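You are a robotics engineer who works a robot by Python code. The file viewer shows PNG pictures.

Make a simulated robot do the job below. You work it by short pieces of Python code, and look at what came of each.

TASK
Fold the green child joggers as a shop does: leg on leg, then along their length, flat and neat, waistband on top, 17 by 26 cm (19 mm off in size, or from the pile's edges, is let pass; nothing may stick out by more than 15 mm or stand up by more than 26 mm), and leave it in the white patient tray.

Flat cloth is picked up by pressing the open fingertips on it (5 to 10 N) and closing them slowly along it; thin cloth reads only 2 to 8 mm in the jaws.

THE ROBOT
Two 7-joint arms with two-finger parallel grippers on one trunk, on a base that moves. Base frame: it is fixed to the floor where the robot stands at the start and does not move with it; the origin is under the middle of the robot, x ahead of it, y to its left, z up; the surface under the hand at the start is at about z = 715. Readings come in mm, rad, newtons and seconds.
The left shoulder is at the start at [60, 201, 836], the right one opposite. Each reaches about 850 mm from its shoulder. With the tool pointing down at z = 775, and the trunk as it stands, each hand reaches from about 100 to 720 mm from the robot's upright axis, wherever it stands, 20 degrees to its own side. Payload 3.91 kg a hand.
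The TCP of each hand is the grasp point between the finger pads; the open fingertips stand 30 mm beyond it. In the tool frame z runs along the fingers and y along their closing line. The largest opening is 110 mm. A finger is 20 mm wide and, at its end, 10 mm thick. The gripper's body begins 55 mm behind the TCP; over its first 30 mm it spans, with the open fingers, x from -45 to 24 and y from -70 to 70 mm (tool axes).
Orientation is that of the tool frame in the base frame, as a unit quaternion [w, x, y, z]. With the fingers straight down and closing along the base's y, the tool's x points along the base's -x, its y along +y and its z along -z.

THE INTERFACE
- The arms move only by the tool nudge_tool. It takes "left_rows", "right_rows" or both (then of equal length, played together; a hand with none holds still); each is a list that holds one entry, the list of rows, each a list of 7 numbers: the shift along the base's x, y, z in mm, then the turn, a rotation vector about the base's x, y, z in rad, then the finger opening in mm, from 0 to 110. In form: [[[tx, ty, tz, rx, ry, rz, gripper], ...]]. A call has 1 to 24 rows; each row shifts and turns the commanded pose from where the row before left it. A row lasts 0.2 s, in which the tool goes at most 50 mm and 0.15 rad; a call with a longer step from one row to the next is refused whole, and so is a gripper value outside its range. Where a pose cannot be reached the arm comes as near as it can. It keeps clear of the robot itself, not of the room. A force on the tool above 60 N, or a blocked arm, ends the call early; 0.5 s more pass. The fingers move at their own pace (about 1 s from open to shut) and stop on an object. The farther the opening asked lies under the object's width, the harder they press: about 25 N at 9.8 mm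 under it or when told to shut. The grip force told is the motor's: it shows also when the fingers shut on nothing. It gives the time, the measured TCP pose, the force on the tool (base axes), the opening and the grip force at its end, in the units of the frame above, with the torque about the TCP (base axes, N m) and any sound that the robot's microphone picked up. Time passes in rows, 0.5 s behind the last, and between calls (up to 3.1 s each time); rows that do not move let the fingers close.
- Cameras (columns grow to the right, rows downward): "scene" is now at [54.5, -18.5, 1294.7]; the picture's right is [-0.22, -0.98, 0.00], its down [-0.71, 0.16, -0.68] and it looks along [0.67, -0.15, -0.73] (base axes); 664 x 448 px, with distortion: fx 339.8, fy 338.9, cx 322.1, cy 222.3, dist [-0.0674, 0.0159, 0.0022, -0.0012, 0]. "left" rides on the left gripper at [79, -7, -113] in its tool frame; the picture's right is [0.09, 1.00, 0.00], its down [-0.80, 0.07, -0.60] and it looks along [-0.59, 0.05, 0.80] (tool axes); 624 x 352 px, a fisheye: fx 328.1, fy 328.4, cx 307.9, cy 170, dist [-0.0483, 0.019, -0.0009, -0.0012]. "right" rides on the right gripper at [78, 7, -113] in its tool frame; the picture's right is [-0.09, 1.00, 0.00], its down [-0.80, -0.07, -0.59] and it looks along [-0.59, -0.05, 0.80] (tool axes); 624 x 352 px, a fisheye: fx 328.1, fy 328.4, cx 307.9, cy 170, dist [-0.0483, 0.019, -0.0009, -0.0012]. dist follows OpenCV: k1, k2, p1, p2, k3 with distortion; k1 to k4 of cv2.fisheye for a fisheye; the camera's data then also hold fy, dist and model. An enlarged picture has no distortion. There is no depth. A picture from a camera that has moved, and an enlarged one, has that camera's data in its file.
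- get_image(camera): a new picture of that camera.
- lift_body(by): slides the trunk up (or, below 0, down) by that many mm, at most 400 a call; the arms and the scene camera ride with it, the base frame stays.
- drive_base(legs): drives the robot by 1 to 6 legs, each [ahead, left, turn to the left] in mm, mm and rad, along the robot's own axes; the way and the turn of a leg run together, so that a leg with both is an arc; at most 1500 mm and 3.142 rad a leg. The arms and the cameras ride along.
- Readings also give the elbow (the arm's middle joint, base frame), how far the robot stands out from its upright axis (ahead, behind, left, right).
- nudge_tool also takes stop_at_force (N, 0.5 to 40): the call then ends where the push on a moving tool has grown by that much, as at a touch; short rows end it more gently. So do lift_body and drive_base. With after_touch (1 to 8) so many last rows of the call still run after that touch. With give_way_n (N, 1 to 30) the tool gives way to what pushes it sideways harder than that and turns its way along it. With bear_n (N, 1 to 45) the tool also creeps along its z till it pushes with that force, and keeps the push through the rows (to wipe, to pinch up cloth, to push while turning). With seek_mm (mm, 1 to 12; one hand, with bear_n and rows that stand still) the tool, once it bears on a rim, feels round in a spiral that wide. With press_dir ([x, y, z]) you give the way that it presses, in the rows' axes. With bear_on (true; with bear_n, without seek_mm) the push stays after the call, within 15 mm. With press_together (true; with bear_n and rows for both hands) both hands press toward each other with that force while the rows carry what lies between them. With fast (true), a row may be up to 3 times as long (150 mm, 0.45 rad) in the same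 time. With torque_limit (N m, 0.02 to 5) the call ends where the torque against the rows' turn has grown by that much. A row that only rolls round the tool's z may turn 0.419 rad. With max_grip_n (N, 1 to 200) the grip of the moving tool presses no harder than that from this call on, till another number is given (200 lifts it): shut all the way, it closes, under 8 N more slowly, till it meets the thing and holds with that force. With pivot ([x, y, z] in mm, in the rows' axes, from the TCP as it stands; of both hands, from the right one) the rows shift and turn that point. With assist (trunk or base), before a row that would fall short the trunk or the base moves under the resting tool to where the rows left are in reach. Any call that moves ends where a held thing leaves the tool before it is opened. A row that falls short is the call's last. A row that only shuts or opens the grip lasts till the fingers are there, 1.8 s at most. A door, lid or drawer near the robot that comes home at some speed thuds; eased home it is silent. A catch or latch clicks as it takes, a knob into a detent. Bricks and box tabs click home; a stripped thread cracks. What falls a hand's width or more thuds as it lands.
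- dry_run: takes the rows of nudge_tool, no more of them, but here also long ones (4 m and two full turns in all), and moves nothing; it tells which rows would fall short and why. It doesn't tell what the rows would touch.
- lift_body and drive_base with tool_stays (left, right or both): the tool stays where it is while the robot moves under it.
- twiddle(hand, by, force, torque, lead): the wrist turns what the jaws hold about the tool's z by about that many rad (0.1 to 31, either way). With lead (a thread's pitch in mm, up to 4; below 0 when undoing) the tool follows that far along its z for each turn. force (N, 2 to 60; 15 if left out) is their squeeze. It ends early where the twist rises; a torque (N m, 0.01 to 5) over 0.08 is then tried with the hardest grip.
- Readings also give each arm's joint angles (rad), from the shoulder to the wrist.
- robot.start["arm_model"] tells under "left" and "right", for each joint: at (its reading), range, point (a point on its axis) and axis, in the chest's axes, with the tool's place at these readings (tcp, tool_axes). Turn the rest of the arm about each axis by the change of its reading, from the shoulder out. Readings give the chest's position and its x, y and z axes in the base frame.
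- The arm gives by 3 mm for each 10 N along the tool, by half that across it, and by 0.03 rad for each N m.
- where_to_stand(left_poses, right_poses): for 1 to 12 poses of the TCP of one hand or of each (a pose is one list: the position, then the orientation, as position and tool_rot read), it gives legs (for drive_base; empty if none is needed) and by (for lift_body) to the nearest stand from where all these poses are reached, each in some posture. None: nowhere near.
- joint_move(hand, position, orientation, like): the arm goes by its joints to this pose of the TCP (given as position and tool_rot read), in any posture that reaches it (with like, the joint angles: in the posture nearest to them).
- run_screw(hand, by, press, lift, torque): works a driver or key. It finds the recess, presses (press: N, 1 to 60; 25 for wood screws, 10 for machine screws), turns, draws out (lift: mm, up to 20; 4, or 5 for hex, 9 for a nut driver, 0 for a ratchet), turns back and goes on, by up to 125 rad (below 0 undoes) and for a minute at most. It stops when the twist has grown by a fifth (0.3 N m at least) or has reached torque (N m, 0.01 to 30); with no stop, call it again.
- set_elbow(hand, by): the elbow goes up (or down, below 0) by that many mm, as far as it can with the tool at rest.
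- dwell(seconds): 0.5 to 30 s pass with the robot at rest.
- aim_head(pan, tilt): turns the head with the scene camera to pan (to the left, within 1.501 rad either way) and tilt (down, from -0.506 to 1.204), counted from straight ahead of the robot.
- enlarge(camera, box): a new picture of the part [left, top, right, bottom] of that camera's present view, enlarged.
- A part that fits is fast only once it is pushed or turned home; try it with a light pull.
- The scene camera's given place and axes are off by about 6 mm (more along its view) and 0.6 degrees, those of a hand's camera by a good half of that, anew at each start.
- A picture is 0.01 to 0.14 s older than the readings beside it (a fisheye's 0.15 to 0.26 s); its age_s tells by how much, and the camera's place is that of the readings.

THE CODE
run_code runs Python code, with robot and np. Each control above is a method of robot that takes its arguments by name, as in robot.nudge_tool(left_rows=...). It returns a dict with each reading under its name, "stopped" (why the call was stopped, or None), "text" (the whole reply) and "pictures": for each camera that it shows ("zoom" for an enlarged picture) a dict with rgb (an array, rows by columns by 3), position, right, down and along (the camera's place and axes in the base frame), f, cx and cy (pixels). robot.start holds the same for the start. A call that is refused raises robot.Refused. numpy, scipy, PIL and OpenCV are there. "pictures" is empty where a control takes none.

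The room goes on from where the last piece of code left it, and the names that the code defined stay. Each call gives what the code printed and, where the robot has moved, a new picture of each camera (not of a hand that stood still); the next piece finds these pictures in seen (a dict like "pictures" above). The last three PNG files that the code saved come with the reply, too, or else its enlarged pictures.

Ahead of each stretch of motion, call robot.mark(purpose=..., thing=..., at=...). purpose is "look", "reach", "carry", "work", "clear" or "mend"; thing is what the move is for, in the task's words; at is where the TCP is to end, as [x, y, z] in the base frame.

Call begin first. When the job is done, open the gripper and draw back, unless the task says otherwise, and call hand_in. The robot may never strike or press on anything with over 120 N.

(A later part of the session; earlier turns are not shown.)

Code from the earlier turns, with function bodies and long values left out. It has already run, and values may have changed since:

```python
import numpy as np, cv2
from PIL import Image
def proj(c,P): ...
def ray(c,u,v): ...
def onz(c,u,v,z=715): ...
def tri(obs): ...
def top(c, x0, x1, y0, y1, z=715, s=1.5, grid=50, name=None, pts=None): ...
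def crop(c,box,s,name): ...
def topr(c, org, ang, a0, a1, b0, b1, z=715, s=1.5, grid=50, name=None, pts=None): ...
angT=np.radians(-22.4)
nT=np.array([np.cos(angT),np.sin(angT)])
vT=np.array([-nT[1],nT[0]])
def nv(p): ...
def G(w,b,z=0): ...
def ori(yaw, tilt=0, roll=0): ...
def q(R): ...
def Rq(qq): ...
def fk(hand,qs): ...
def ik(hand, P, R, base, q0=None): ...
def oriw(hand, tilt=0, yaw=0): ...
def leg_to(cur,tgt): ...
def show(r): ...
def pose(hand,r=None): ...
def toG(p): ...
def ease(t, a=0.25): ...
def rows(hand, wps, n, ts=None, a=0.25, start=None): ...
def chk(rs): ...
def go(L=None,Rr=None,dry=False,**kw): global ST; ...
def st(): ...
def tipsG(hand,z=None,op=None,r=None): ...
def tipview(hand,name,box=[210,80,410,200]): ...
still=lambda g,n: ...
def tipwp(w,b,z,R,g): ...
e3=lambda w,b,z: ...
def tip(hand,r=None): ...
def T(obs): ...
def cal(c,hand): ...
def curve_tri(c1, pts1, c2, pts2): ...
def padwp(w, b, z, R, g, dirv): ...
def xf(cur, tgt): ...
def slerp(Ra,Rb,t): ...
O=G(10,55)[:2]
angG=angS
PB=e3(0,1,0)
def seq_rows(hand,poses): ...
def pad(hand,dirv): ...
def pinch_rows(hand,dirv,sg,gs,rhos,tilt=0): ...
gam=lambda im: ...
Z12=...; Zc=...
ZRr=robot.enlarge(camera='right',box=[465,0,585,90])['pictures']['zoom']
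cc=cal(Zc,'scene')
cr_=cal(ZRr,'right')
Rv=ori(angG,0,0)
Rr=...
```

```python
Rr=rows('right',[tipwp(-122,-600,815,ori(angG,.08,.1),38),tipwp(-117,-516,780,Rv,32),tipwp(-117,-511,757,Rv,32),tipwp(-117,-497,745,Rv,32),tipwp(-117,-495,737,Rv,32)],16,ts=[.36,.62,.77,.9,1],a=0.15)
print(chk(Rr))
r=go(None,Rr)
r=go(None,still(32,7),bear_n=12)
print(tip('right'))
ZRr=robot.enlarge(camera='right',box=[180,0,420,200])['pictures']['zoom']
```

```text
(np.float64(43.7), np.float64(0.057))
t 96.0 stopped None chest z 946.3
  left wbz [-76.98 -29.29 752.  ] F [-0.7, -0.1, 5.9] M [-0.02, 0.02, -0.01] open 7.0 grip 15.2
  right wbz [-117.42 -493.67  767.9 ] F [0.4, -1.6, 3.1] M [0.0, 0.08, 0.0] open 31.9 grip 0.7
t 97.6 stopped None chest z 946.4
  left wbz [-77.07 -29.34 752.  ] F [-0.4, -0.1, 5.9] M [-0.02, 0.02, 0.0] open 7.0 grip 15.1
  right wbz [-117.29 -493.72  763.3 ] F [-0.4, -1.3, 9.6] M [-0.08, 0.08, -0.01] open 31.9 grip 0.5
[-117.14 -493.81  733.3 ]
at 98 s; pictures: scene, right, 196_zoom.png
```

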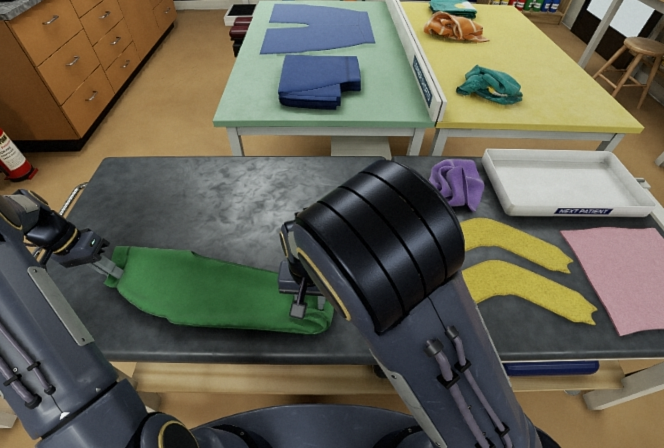

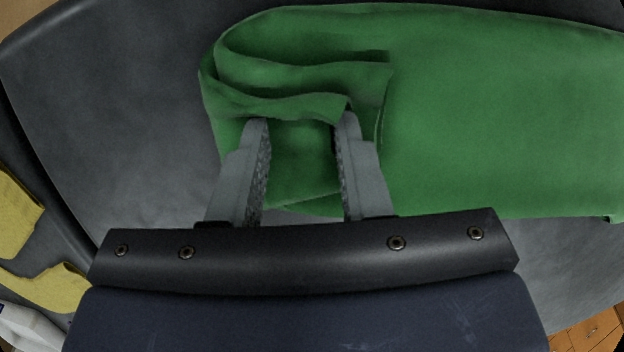

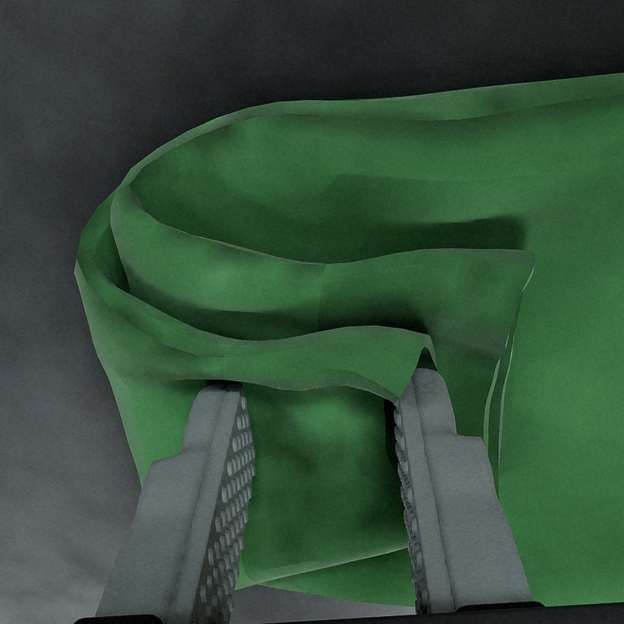

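```python
robot.mark(purpose='clear',thing='cuff fold',at=list(G(-140,-790,880)))
Rr=rows('right',[tipwp(-117,-494,765,Rv,32),tipwp(-122,-560,800,ori(angG,.08,.2),44)],6,ts=[.4,1],a=0.2)
r=go(None,Rr)
ZRr=robot.enlarge(camera='right',box=[280,0,480,160])['pictures']['zoom']
Zc=robot.enlarge(camera='scene',box=[250,255,370,345])['pictures']['zoom']
```

```text
t 99.5 stopped None chest z 946.3
  left wbz [-77.07 -29.11 752.1 ] F [-0.6, -0.4, 5.3] M [-0.04, 0.03, 0.0] open 7.0 grip 15.1
  right wbz [-124.15 -566.05  825.1 ] F [0.2, 0.3, 0.0] M [-0.04, 0.03, -0.01] open 44.8 grip 0.0
at 100 s; pictures: scene, right, 199_zoom.png, 200_zoom.png
```

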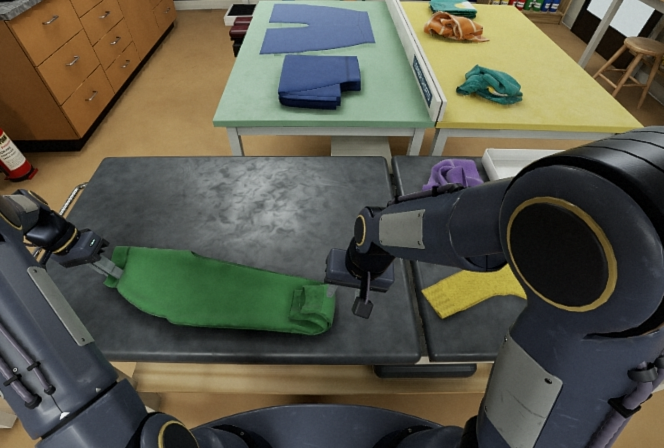

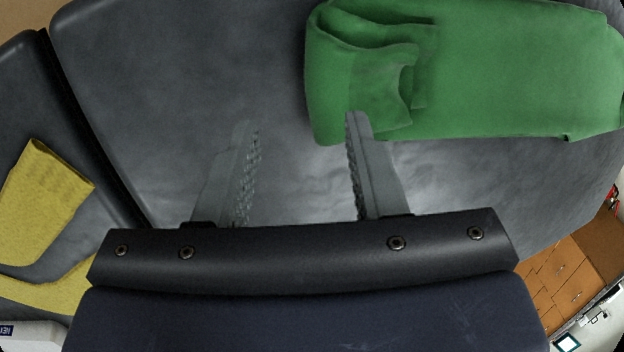

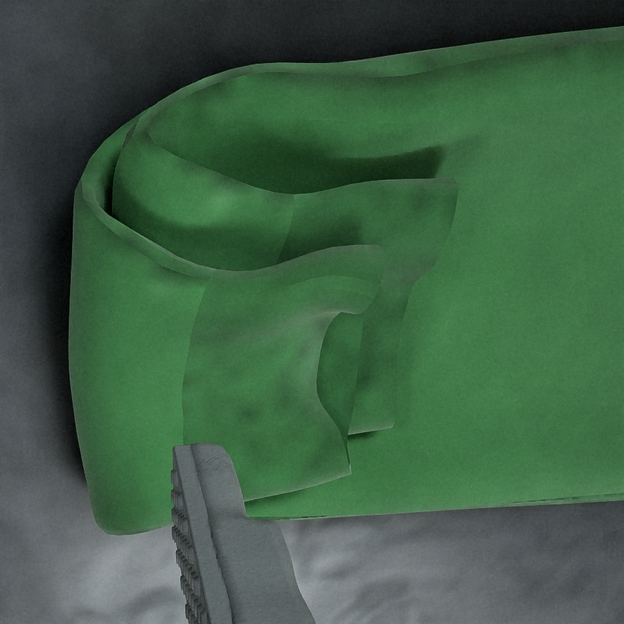

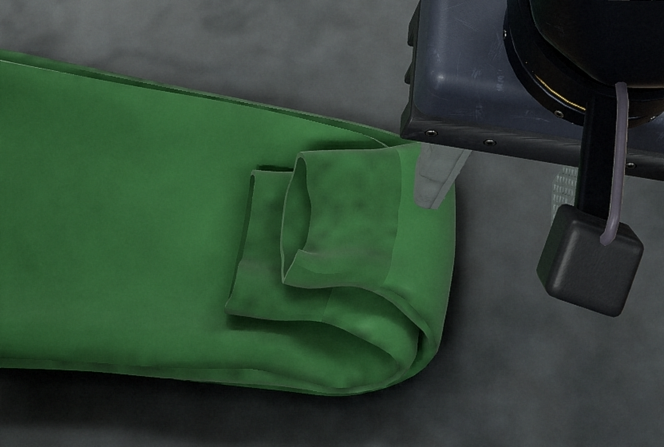

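```python
cc=cal(Zc,'scene'); cr_=cal(ZRr,'right')
print('outer cuff near corner',T([(cc,283,286),(cr_,383,248)]))
print('inner cuff near corner',T([(cc,227,310),(cr_,457,181)]))
print('outer cuff seam near',T([(cc,378,288),(cr_,210,275)]))
print('inner cuff seam near',T([(cc,322,322),(cr_,295,194)]))
print('outer cuff far corner',T([(cc,301,153),(cr_,350,473)]))
print('inner cuff far corner',T([(cc,253,171),(cr_,393,428)]))
print('crest',[toG(onz(cc,455,220,733)),toG(onz(cr_,70,330,733))])
```

```text
outer cuff near corner (array([-147.35, -474.07,  753.17]), array([0.9, 0.9]))
inner cuff near corner (array([-155.32, -450.97,  742.24]), array([0.3, 0.3]))
outer cuff seam near (array([-144.46, -513.33,  748.08]), array([0.2, 0.2]))
inner cuff seam near (array([-157.41, -490.88,  740.93]), array([0.1, 0.1]))
outer cuff far corner (array([ -88.75, -475.68,  757.51]), array([0., 0.]))
inner cuff far corner (array([ -89.07, -453.72,  739.78]), array([0.4, 0.4]))
crest [array([-103.49, -544.01,  733.  ]), array([-130.89, -544.6 ,  733.  ])]
at 100 s; pictures: none, as the robot has not moved
```

```python
wl=[(-77,-88,785,-.3,0),(-78,-180,876,-.1,0),(-80,-258,944,0.0,-.01),(-81,-305,944,.1,-.02),(-83,-372,890,.26,-.03),(-84,-422,841,.42,-.043)]
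L=rows('left',[tipwp(*p[:3],ori(angG+p[4],0,p[3]),0) for p in wl],24,ts=[.14,.36,.55,.66,.85,1],a=0.15)
Rr=rows('right',[tipwp(-185,-780,860,ori(angG,0.1,.4),60)],10)+still(60,14)
r=go(L,Rr,dry=True)
if 'every row' in r['text']:
    robot.mark(purpose='work',thing='fold the waist over the legs',at=list(tipwp(-87,-508,768,ori(angG-.043,0,.72),0)[0]))
    r=go(L,Rr)
    Z13=robot.enlarge(camera='scene',box=[150,190,395,355])['pictures']['zoom']
```

```text
[(np.float64(31.0), np.float64(0.049)), (np.float64(32.3), np.float64(0.026))]
every row is in reach
t 105.5 stopped None chest z 946.0
  left wbz [ -84.72 -434.35  866.5 ] F [0.0, -0.1, -0.4] M [-0.02, 0.03, 0.01] open 6.8 grip 15.0
  right wbz [-188.12 -791.86  887.7 ] F [0.3, 0.1, 0.1] M [-0.01, 0.04, 0.0] open 60.8 grip 0.0
at 106 s; pictures: scene, right, left, 204_zoom.png
```

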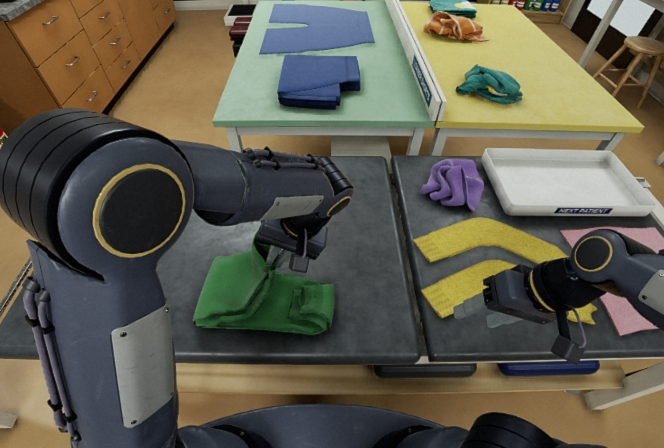

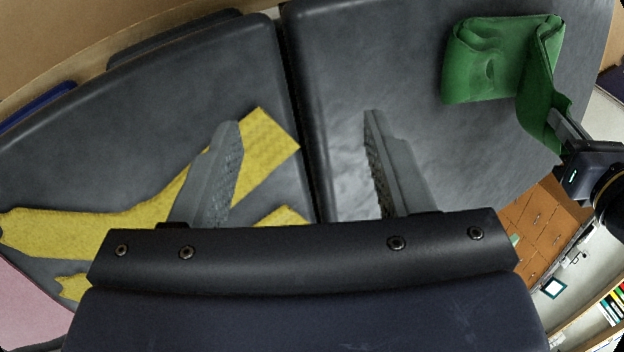

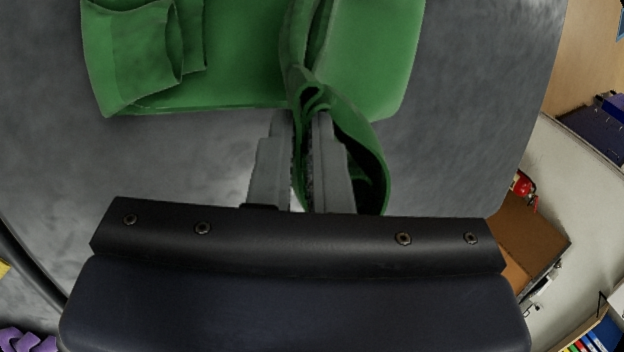

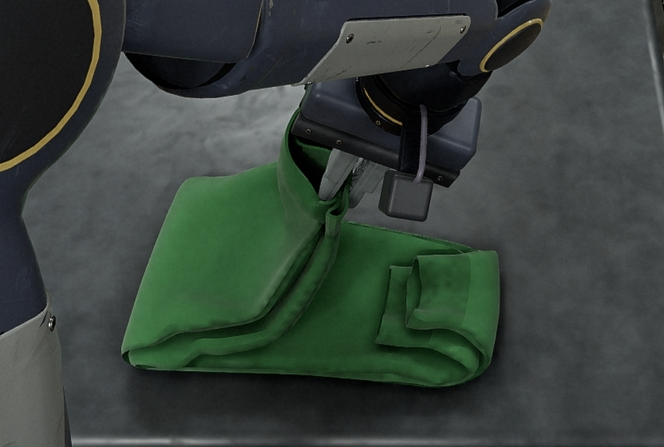

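```python
topr(cal(Z13,'scene'),O,angG,-230,70,-600,-200,z=733,s=2.5,grid=25,name='g1.png');
ZRr=robot.enlarge(camera='right',box=[425,0,600,170])['pictures']['zoom']
Zc=robot.enlarge(camera='scene',box=[185,240,340,345])['pictures']['zoom']
Image.fromarray(gam(ZRr['rgb'])).save('a.png'); Image.fromarray(gam(Zc['rgb'])).save('b.png')
```

```text
at 106 s; pictures: g1.png, a.png, b.png
```

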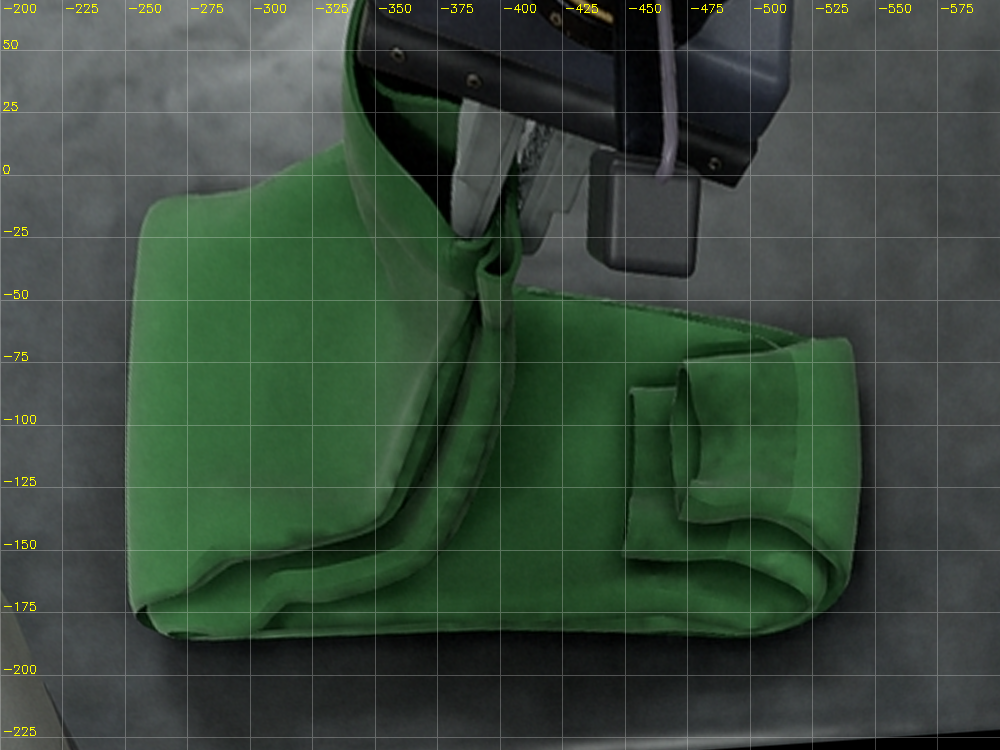

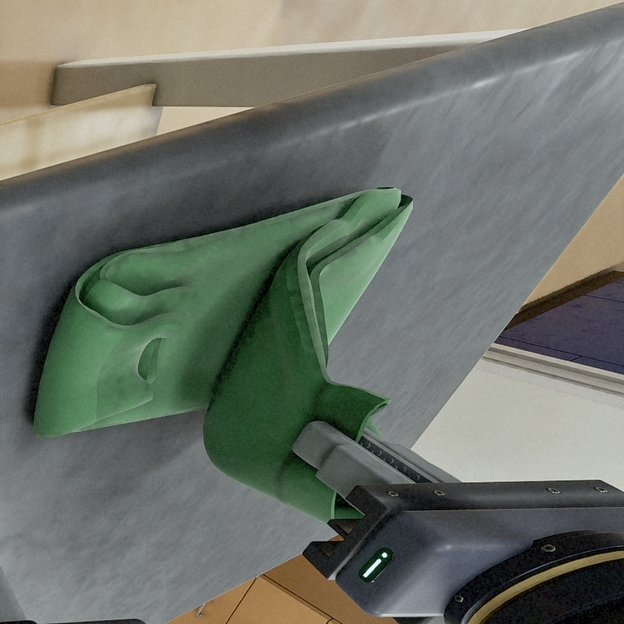

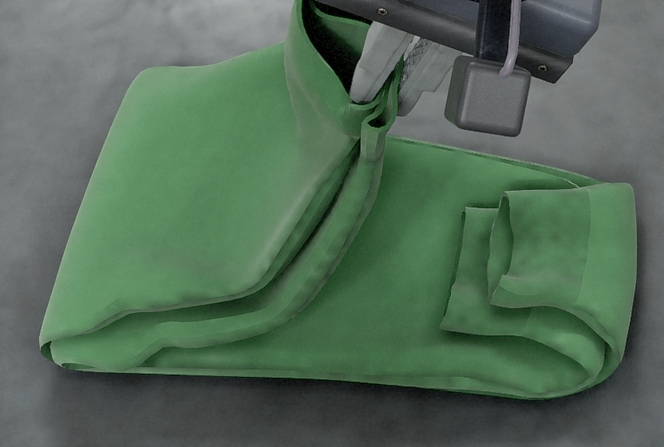

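```python
cc=cal(Zc,'scene'); cr_=cal(ZRr,'right')
def curve_tri2(c1,pts1,c2,pts2,z0=705,z1=900):
    out=[]
    p2=np.array(pts2,float); tt=np.linspace(0,len(p2)-1,400); d2=np.c_[np.interp(tt,range(len(p2)),p2[:,0]),np.interp(tt,range(len(p2)),p2[:,1])]
    for u,v in pts1:
        zs=np.arange(z0,z1,.5); d=ray(c1,u,v); P=c1['position']+np.outer((zs-c1['position'][2])/d[2],d); uv=proj(c2,P)
        D=np.linalg.norm(uv[:,None]-d2[None],axis=2).min(1); i=D.argmin(); out.append((toG(P[i]),round(float(D[i]),1)))
    return out
print('inner',*curve_tri2(cc,[(145,362),(163,347),(210,340),(255,328),(300,300),(335,262),(360,215),(370,160)],cr_,[(385,190),(362,194),(345,215),(320,228),(303,245),(299,275),(308,320),(325,360),(328,378)]),sep='\n')
print('outer',*curve_tri2(cc,[(45,345),(95,332),(122,316),(200,303),(255,295),(300,255),(335,200)],cr_,[(412,200),(395,212),(375,232),(340,250),(313,268),(316,310),(326,350),(329,375)]),sep='\n')
print('far fold corner',[toG(onz(cc,135,75,z_)) for z_ in(735,745,755)])
print('waist seam outer',T([(cc,368,158),(cr_,329,380)]),'tip',tip('left'))
```

```text
inner
(array([-182.64, -310.4 ,  740.5 ]), 0.2)
(array([-174.83, -317.28,  741.  ]), 0.2)
(array([-169.76, -339.2 ,  741.  ]), 0.2)
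(array([-165.15, -361.66,  748.  ]), 0.2)
(array([-156.95, -384.75,  765.  ]), 0.2)
(array([-145.86, -402.4 ,  785.  ]), 0.2)
(array([-132.1 , -414.67,  807.  ]), 0.1)
(array([-113.62, -418.54,  826.  ]), 3.5)
outer
(array([-179.96, -262.17,  746.5 ]), 6.1)
(array([-175.75, -288.04,  756.  ]), 0.1)
(array([-166.92, -298.67,  756.  ]), 0.1)
(array([-157.79, -334.53,  756.  ]), 0.1)
(array([-153.89, -361.47,  760.5 ]), 0.2)
(array([-141.99, -384.46,  782.  ]), 0.4)
(array([-125.43, -401.77,  807.5 ]), 0.3)
far fold corner [array([ -16.95, -258.53,  735.  ]), array([ -23.31, -262.78,  745.  ]), array([ -29.67, -267.02,  755.  ])]
waist seam outer (array([-113.29, -417.31,  825.66]), array([0.8, 0.8])) tip [ -84.27 -421.97  839.18]
at 106 s; pictures: none, as the robot has not moved
```

```python
robot.mark(purpose='mend',thing='move the waist fold to 26 cm',at=list(tipwp(-87,-511,768,ori(angG-.043,0,.72),0)[0]))
wl=[(-83.5,-392,895,.3,-.04),(-83,-355,948,.22,-.04),(-83,-350,960,.2,-.04),(-84,-385,931,.28,-.04),(-85,-418,898,.36,-.043),(-86,-462,843,.48,-.043)]
L=rows('left',[tipwp(*p[:3],ori(angG+p[4],0,p[3]),0) for p in wl],16,ts=[.2,.41,.49,.64,.79,1],a=0.15)
r=go(L,None,dry=True)
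if 'every row' in r['text']:
    r=go(L,None)
    Z13=robot.enlarge(camera='scene',box=[150,190,395,355])['pictures']['zoom']
    topr(cal(Z13,'scene'),O,angG,-230,70,-600,-200,z=733,s=2.5,grid=25,name='g1.png');
    ZRr=robot.enlarge(camera='right',box=[425,0,600,170])['pictures']['zoom']
    Zc=robot.enlarge(camera='scene',box=[185,240,340,345])['pictures']['zoom']
    Image.fromarray(gam(ZRr['rgb'])).save('a.png'); Image.fromarray(gam(Zc['rgb'])).save('b.png')
```

```text
[(np.float64(28.6), np.float64(0.048))]
every row is in reach
t 109.5 stopped None chest z 946.0
  left wbz [ -87.15 -475.7   869.7 ] F [0.0, 0.1, -0.3] M [-0.06, 0.04, 0.0] open 6.8 grip 14.5
  right wbz [-188.17 -792.45  887.  ] F [0.5, 0.1, -0.2] M [0.0, 0.07, 0.0] open 60.8 grip 0.0
at 110 s; pictures: scene, left, g1.png, a.png, b.png
```

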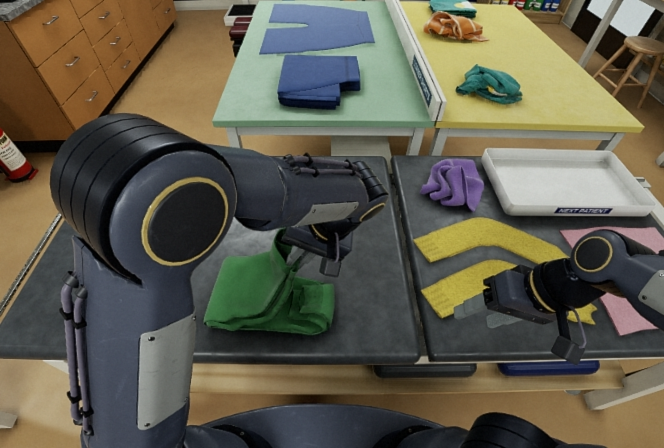

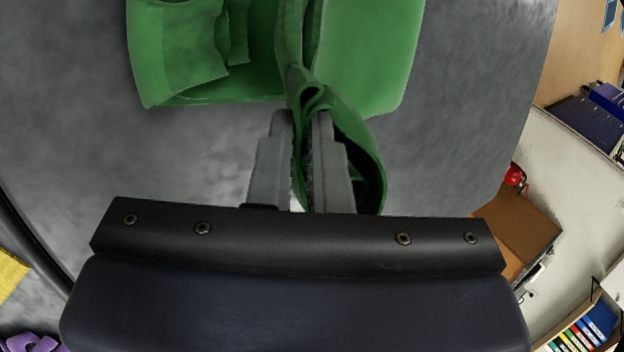

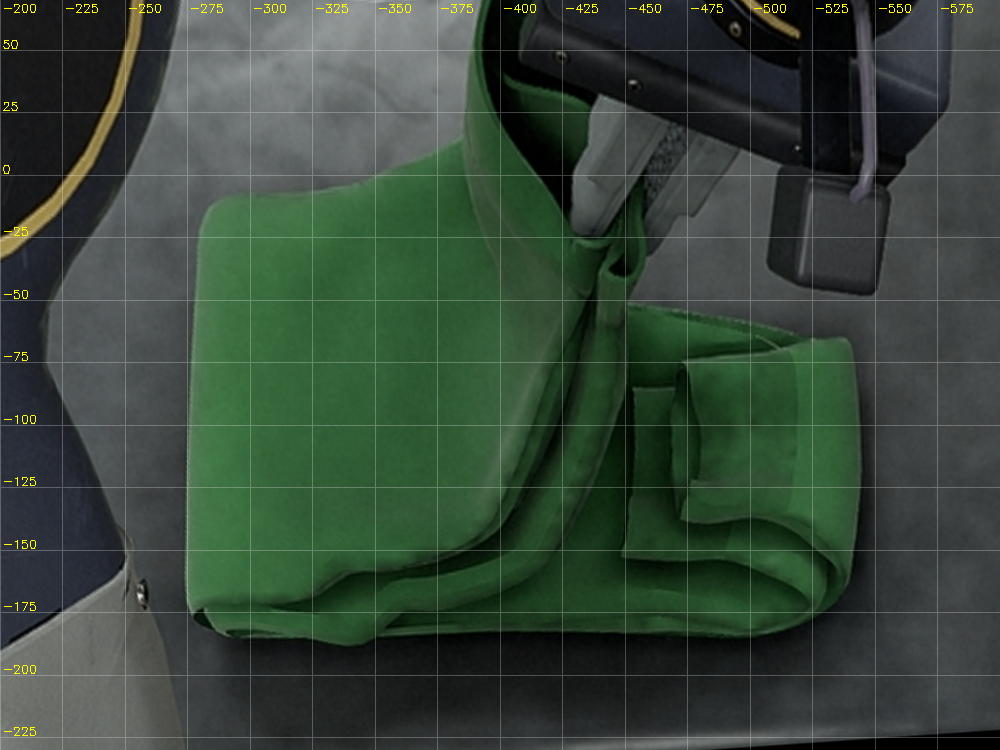

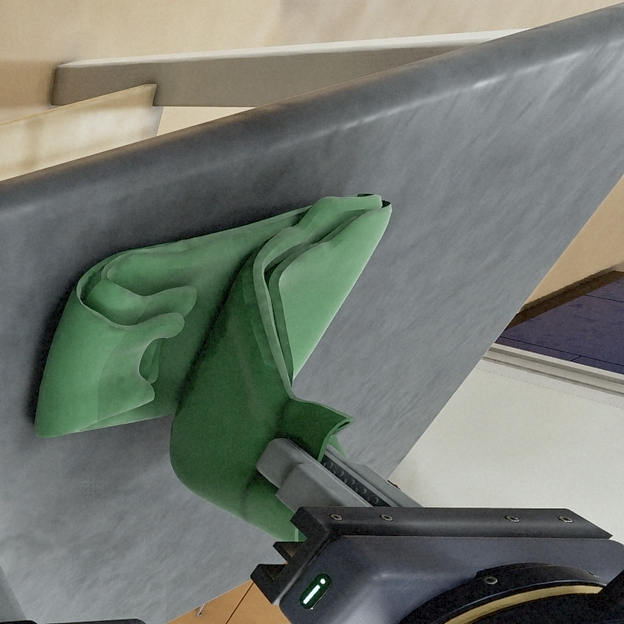

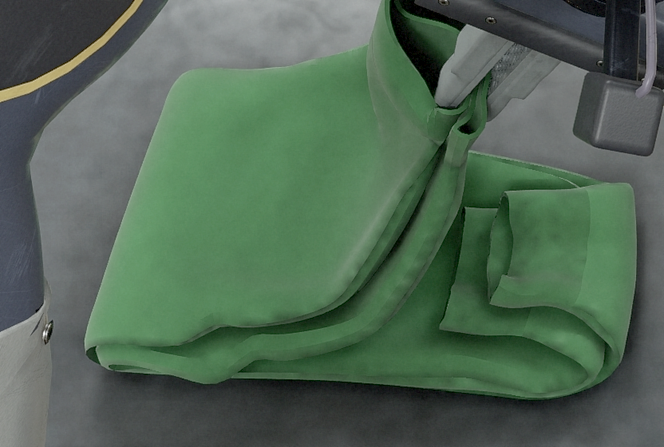

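```python
robot.mark(purpose='work',thing='lay the waistband on top',at=list(tipwp(-87,-510,767,ori(angG-.043,0,.74),0)[0]))
wl=[(-86.5,-484,818,.58,-.043),(-87,-500,794,.68,-.043),(-87,-510,767,.74,-.043)]
L=rows('left',[tipwp(*p[:3],ori(angG+p[4],0,p[3]),0) for p in wl],7,ts=[.36,.68,1],a=0.2)
r=go(L,None,dry=True)
if 'every row' in r['text']:
    r=go(L,None)
    Z13=robot.enlarge(camera='scene',box=[150,190,395,355])['pictures']['zoom']
    topr(cal(Z13,'scene'),O,angG,-230,70,-600,-200,z=740,s=2.5,grid=25,name='g1.png');
    ZL=robot.enlarge(camera='left',box=[180,0,440,220])['pictures']['zoom']
    Zc=robot.enlarge(camera='scene',box=[195,240,350,345])['pictures']['zoom']
    Image.fromarray(gam(ZL['rgb'])).save('a.png'); Image.fromarray(gam(Zc['rgb'])).save('b.png')
```

```text
[(np.float64(17.9), np.float64(0.059))]
every row is in reach
t 112.0 stopped None chest z 946.0
  left wbz [ -88.03 -529.68  789.3 ] F [-0.1, -0.6, -0.1] M [0.0, 0.01, 0.0] open 6.8 grip 14.9
  right wbz [-188.35 -792.31  887.2 ] F [0.4, 0.1, -0.1] M [0.0, 0.04, 0.0] open 60.8 grip 0.0
at 113 s; pictures: scene, left, g1.png, a.png, b.png
```

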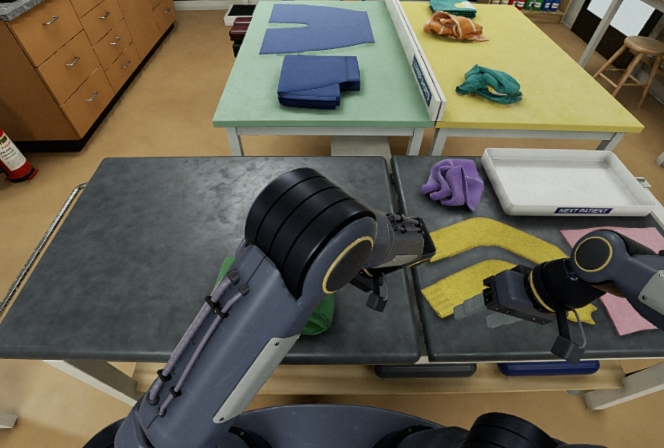

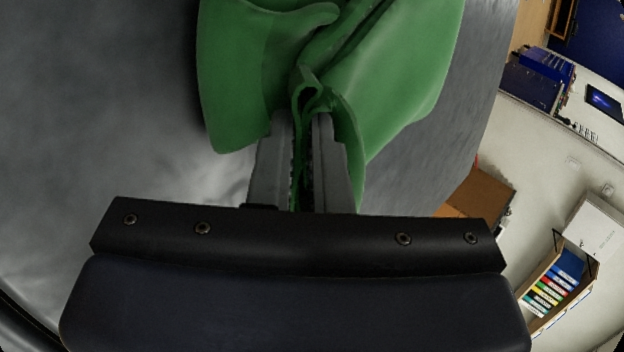

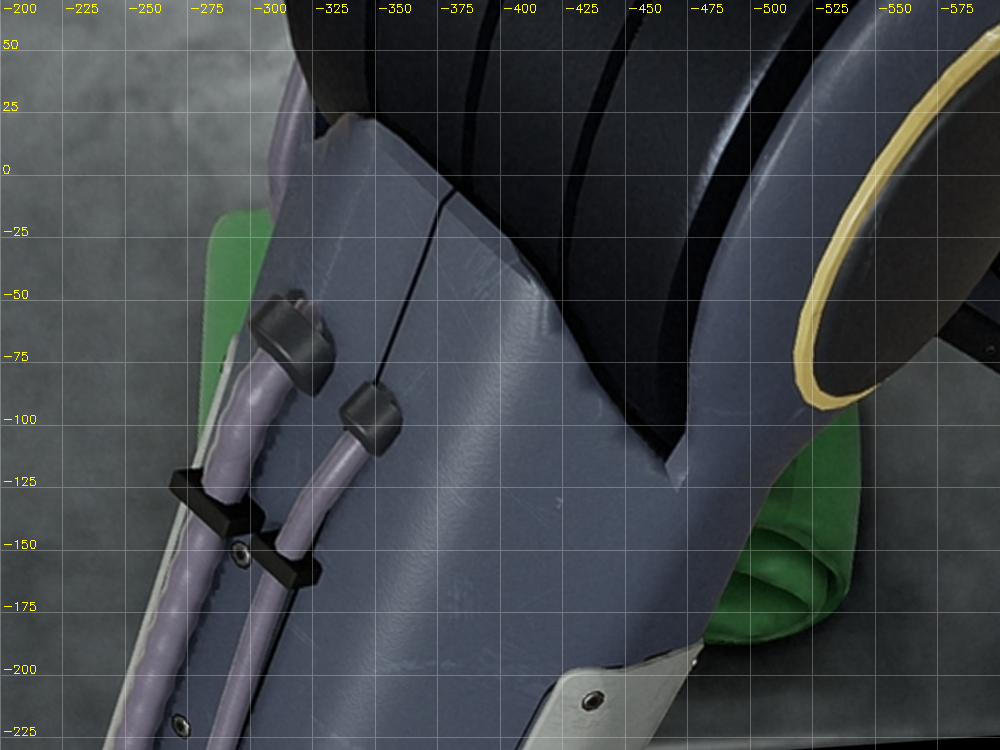

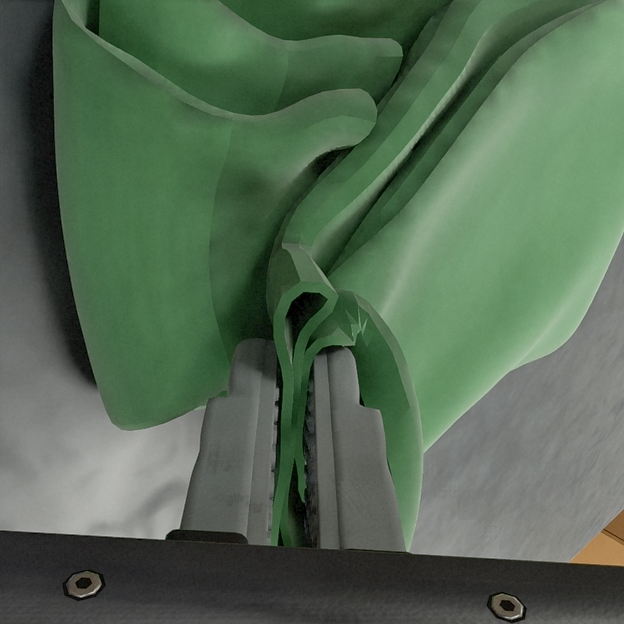

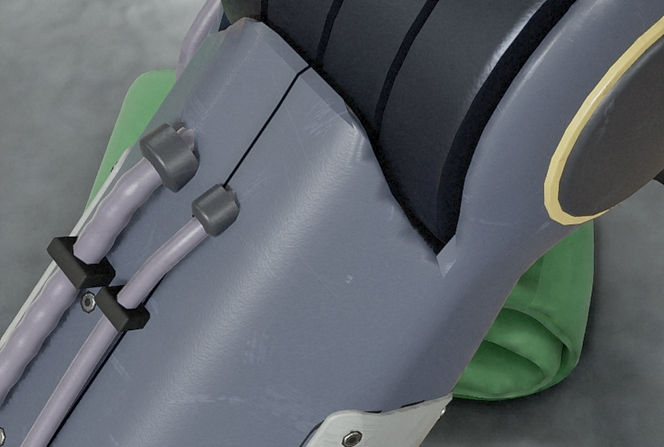

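```python
c=robot.get_image(camera='right')['pictures']['right']
ZRr=robot.enlarge(camera='right',box=[420,0,590,170])['pictures']['zoom']
Image.fromarray(gam(ZRr['rgb'])).save('a.png')
```

```text
at 113 s; pictures: a.png
```

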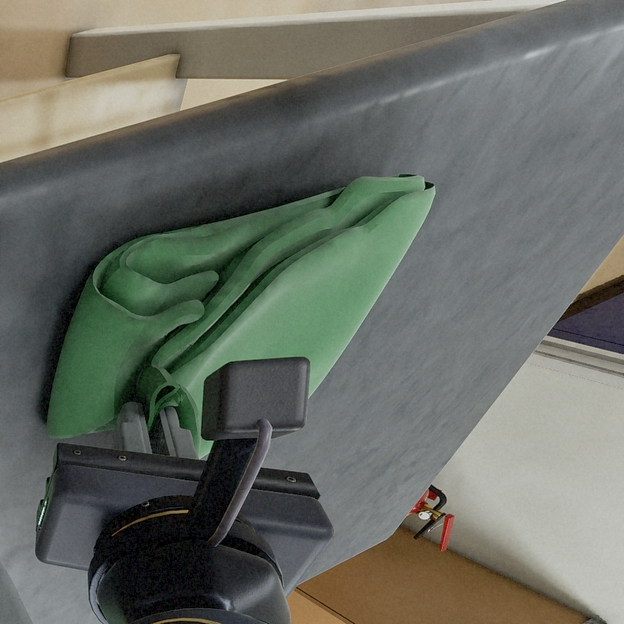

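```python
robot.mark(purpose='clear',thing='waistband of the green joggers',at=list(G(-115,-215,875)))
p,R,_=pose('left'); zt=R.apply([0,0,1])
rr=[[0,0,0,0,0,0,15.]]
wps=[(p-zt*22+[0,0,-2],R,16),(p-zt*52+[0,0,-3],slerp(R,ori(angG,0,0),.05),18),tipwp(-92,-490,862,ori(angG,0.08,.35),36),tipwp(-110,-225,850,ori(angG,0.33,-.25),66)]
L=rr+rows('left',wps,20,ts=[.13,.26,.52,1],a=0.12,start=(p,R,15))
r=go(L,None,dry=True)
if 'every row' in r['text']:
    r=go(L,None)
    Z13=robot.enlarge(camera='scene',box=[150,190,395,355])['pictures']['zoom']
    topr(cal(Z13,'scene'),O,angG,-230,70,-600,-200,z=740,s=2.5,grid=25,name='g1.png');
    ZRr=robot.enlarge(camera='right',box=[420,0,590,170])['pictures']['zoom']
    Zc=robot.enlarge(camera='scene',box=[195,240,350,345])['pictures']['zoom']
    Image.fromarray(gam(ZRr['rgb'])).save('a.png'); Image.fromarray(gam(Zc['rgb'])).save('b.png')
```

```text
[(np.float64(41.3), np.float64(0.096))]
every row is in reach
t 118.7 stopped None chest z 945.9
  left wbz [-119.32 -218.76  877.  ] F [-0.3, -0.1, 0.0] M [0.0, -0.04, 0.01] open 65.7 grip 0.1
  right wbz [-188.75 -791.5   887.6 ] F [0.0, 0.2, -0.5] M [0.01, -0.02, -0.02] open 60.8 grip 0.1
at 119 s; pictures: scene, left, g1.png, a.png, b.png
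```

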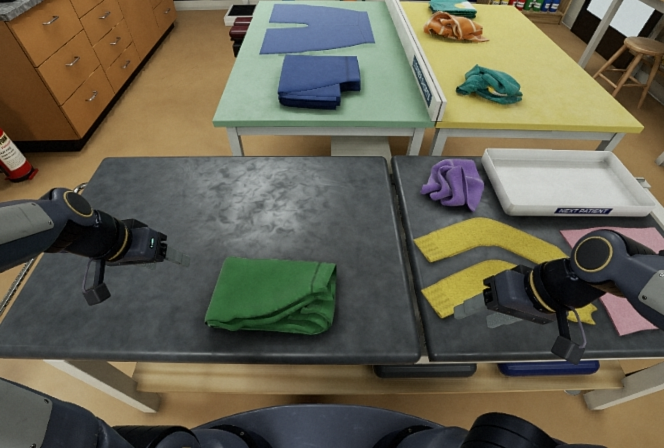

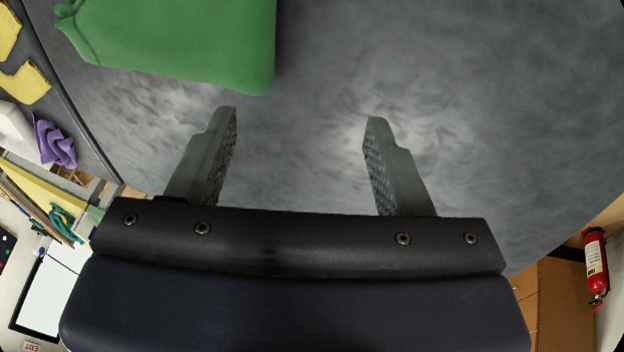

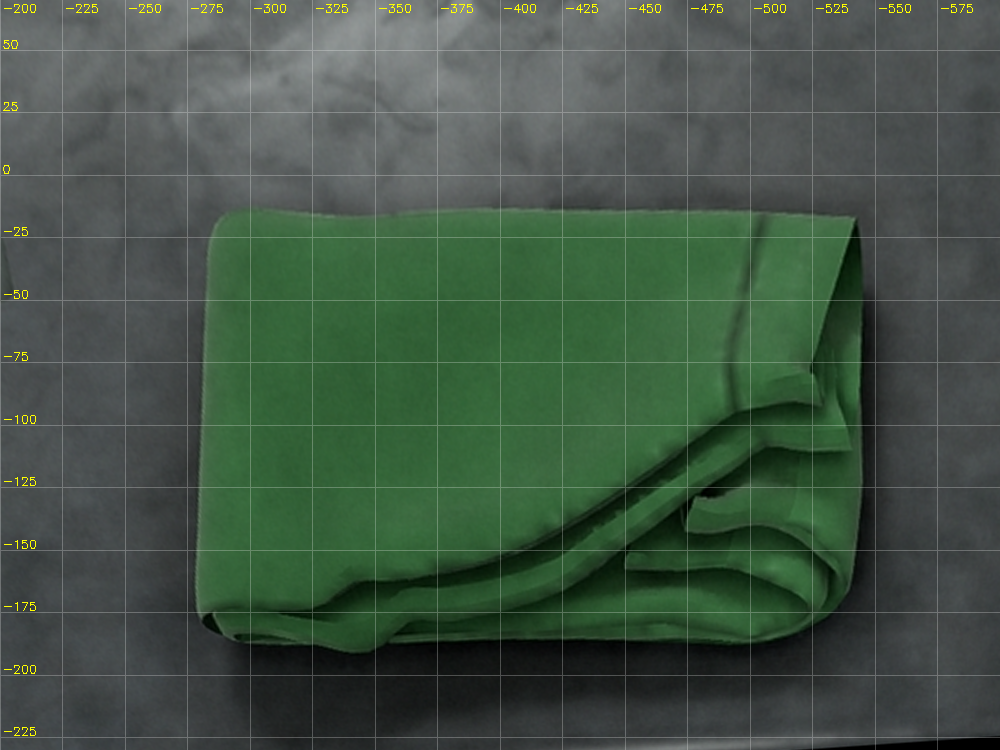

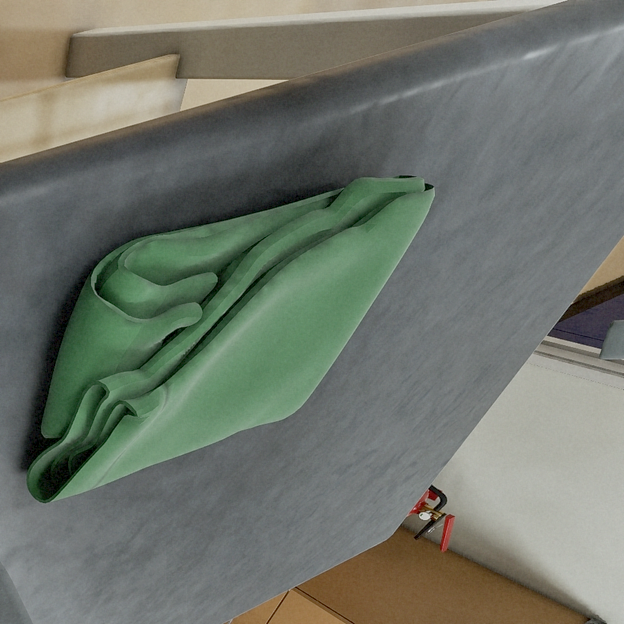

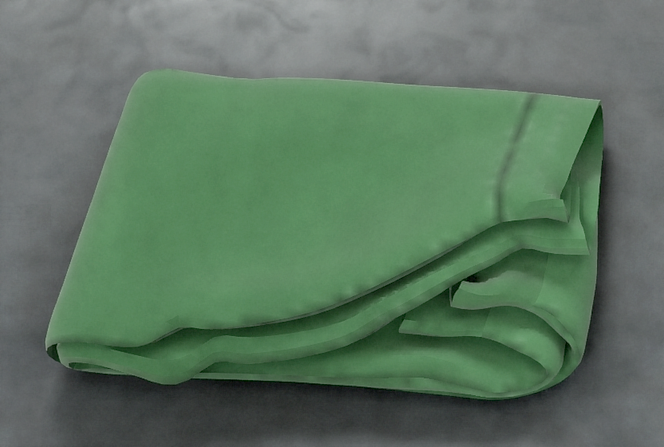

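```python
cc=cal(Zc,'scene'); cr_=cal(ZRr,'right')
print('lower waist corner',T([(cc,589,254),(cr_,100,380)]))
print('upper waist corner',T([(cc,567,222),(cr_,137,413)]))
print('upper waist kink',T([(cc,560,199),(cr_,150,415)]))
print('waist fold corner',T([(cc,601,100),(cr_,47,502)]))
print('upper seam outer',T([(cc,500,222),(cr_,163,387)]))
print('inner step',T([(cc,175,383),(cr_,360,178)]))
print('outer step',T([(cc,183,329),(cr_,355,226)]))
print('cuff outer',T([(cc,452,305),(cr_,200,304)]))
ZL=robot.enlarge(camera='left',box=[40,0,300,130])['pictures']['zoom']; cl_=cal(ZL,'left')
Image.fromarray(gam(ZL['rgb'])).save('a.png')
ZT=robot.enlarge(camera='scene',box=[465,130,664,240])['pictures']['zoom']
Image.fromarray(ZT['rgb']).save('b.png')
topr(cal(ZT,'scene'),[0,0],angT,750,1100,-880,-340,z=758,s=2,name='g2.png');
```

```text
lower waist corner (array([-117.34, -540.86,  755.27]), array([0.1, 0.1]))
upper waist corner (array([-107.07, -530.18,  776.41]), array([4.1, 4.1]))
upper waist kink (array([-102.6 , -525.34,  782.54]), array([0.1, 0.1]))
waist fold corner (array([ -19.06, -542.86,  742.04]), array([0.5, 0.5]))
upper seam outer (array([-105.86, -496.11,  763.89]), array([1.3, 1.3]))
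inner step (array([-189.07, -346.14,  737.08]), array([0.1, 0.1]))
outer step (array([-165.48, -346.65,  747.15]), array([0.7, 0.7]))
cuff outer (array([-147.53, -476.01,  754.3 ]), array([0.6, 0.6]))
at 119 s; pictures: a.png, b.png, g2.png
```

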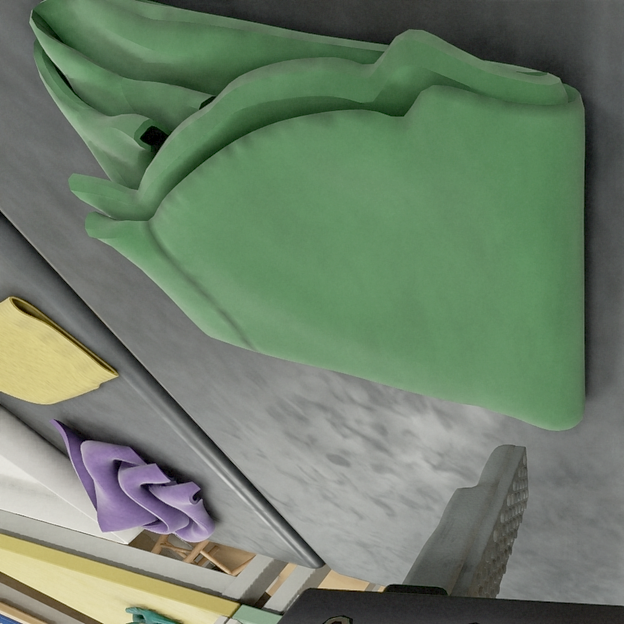

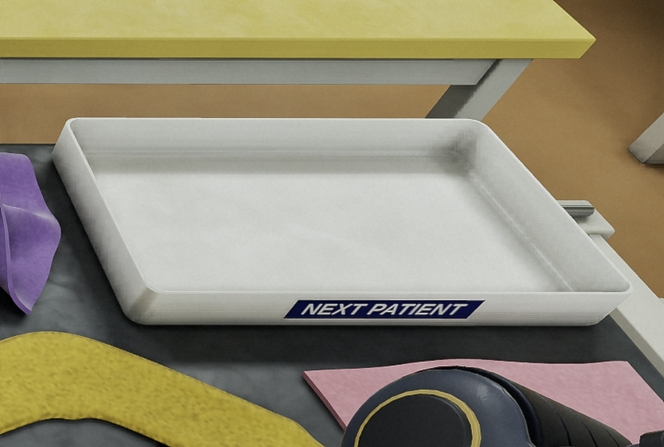

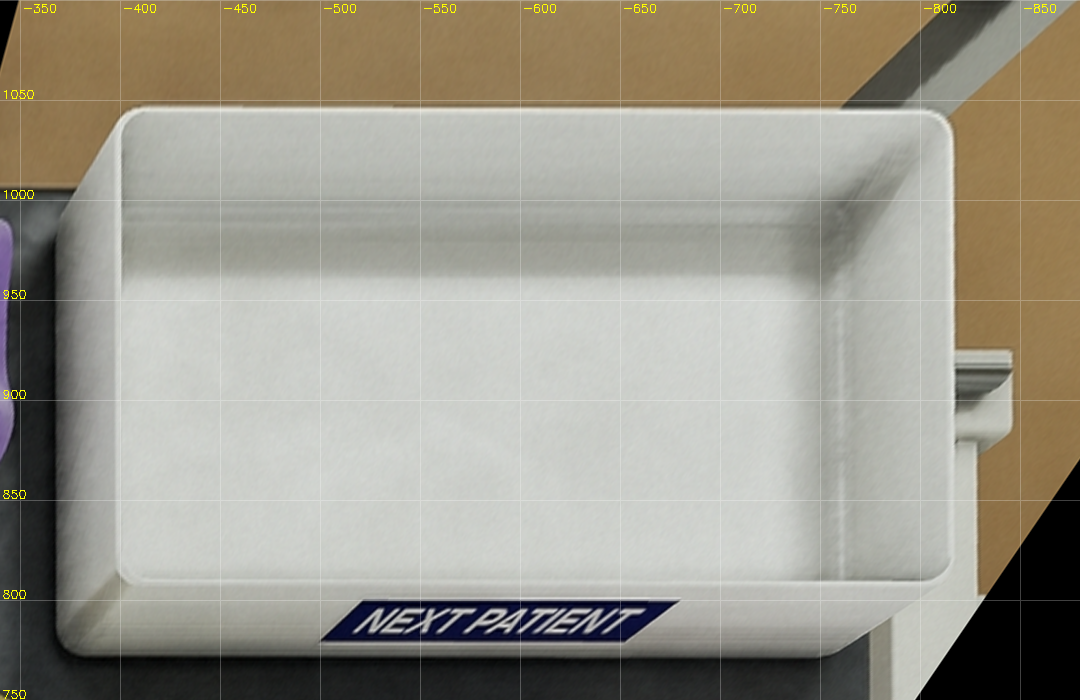

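```python
TL=0.36
RA=ori(angG,TL,-0.45); RB=ori(angG,TL,0.52)
gA,gB=46,54
L=rows('left',[padwp(-106,-275,765,RA,gA,PB)],9)
Rr=rows('right',[padwp(-105,-590,800,RB,gB,-PB),padwp(-89,-550,768,RB,gB,-PB)],9,ts=[.72,1])
r=go(L,Rr,dry=True)
# reach in the tray
base2=(*(172*nT-607*vT),angT,946)
for hand,R_,v_,n_ in(('left',ori(angT,TL,-.45),-607+105,918),('right',ori(angT,TL,.52),-607-105,934)):
    for z_ in (740,860):
        P,_,_=np.r_[n_*nT+v_*vT,z_]-R_.apply([0,0,30]),0,0
        print(hand,z_,ik(hand,P,R_,base2))
if 'every row' in r['text']:
    robot.mark(purpose='reach',thing='both ends of the folded joggers',at=list(padwp(-89,-548,723,RB,gB,-PB)[0]))
    r=go(L,Rr)
    ZRr=robot.enlarge(camera='right',box=[190,0,430,200])['pictures']['zoom']
    ZL=robot.enlarge(camera='left',box=[190,0,430,200])['pictures']['zoom']
    Image.fromarray(gam(np.hstack([ZL['rgb'],ZRr['rgb']]))).save('a.png')
    topr(cal(ZL,'left'),O,angG,-190,0,-360,-230,z=735,s=3.2,grid=20,name='g1.png',pts=tipsG('left'));
    topr(cal(ZRr,'right'),O,angG,-190,0,-600,-460,z=735,s=3.2,grid=20,name='g2.png',pts=tipsG('right'));
```

```text
[(np.float64(14.9), np.float64(0.03)), (np.float64(53.2), np.float64(0.08))]
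every row is in reach
left 740 (array([ 0.08,  1.23,  0.21,  0.75, -0.12,  0.81,  0.05]), np.float64(0.0005736036532056392))
left 860 (array([-0.01,  1.09,  0.18,  0.66, -0.11,  1.03,  0.12]), np.float64(0.000466338810322027))
right 740 (array([ 0.08,  1.31,  0.19,  0.6 , -0.  ,  0.89, -0.03]), np.float64(0.0005624095300007548))
right 860 (array([0.  , 1.17, 0.16, 0.5 , 0.  , 1.11, 0.07]), np.float64(0.000732315847272084))
Traceback (most recent call last):
  File "code71", line 16, in <module>
    r=go(L,Rr)
  File "code15", line 39, in go
    r=robot.nudge_tool(**a,**kw); ST=r
Refused: row 3 steps farther than a row can; nothing moved
at 119 s; pictures: scene
```

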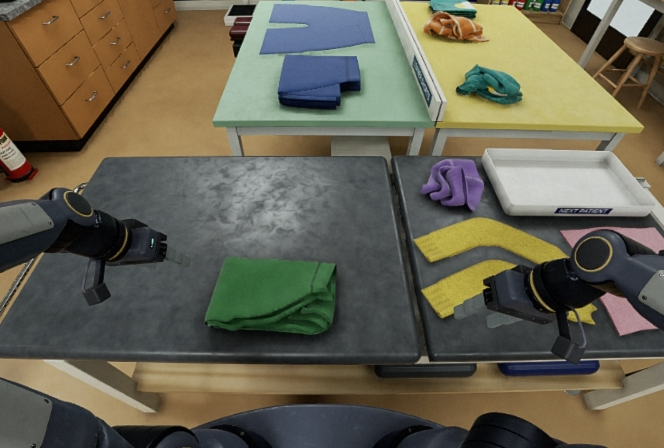

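```python
L=rows('left',[padwp(-106,-275,765,RA,gA,PB)],11)
Rr=rows('right',[padwp(-105,-590,800,RB,gB,-PB),padwp(-89,-550,768,RB,gB,-PB)],11,ts=[.72,1])
print(chk(L),chk(Rr))
r=go(L,Rr)
ZRr=robot.enlarge(camera='right',box=[190,0,430,200])['pictures']['zoom']
ZL=robot.enlarge(camera='left',box=[190,0,430,200])['pictures']['zoom']
Image.fromarray(gam(np.hstack([ZL['rgb'],ZRr['rgb']]))).save('a.png')
topr(cal(ZL,'left'),O,angG,-190,0,-360,-230,z=735,s=3.2,grid=20,name='g1.png',pts=tipsG('left'));
topr(cal(ZRr,'right'),O,angG,-190,0,-600,-460,z=735,s=3.2,grid=20,name='g2.png',pts=tipsG('right'));
```

```text
(np.float64(12.2), np.float64(0.024)) (np.float64(42.3), np.float64(0.065))
t 121.8 stopped None chest z 946.4
  left wbz [-116.84 -282.46  800.1 ] F [-0.6, 0.0, 0.2] M [0.01, -0.06, 0.03] open 46.6 grip 0.0
  right wbz [ -99.48 -541.25  805.4 ] F [0.2, 0.5, 0.0] M [-0.05, 0.05, -0.04] open 54.7 grip 0.1
at 122 s; pictures: scene, right, left, a.png, g1.png, g2.png
```

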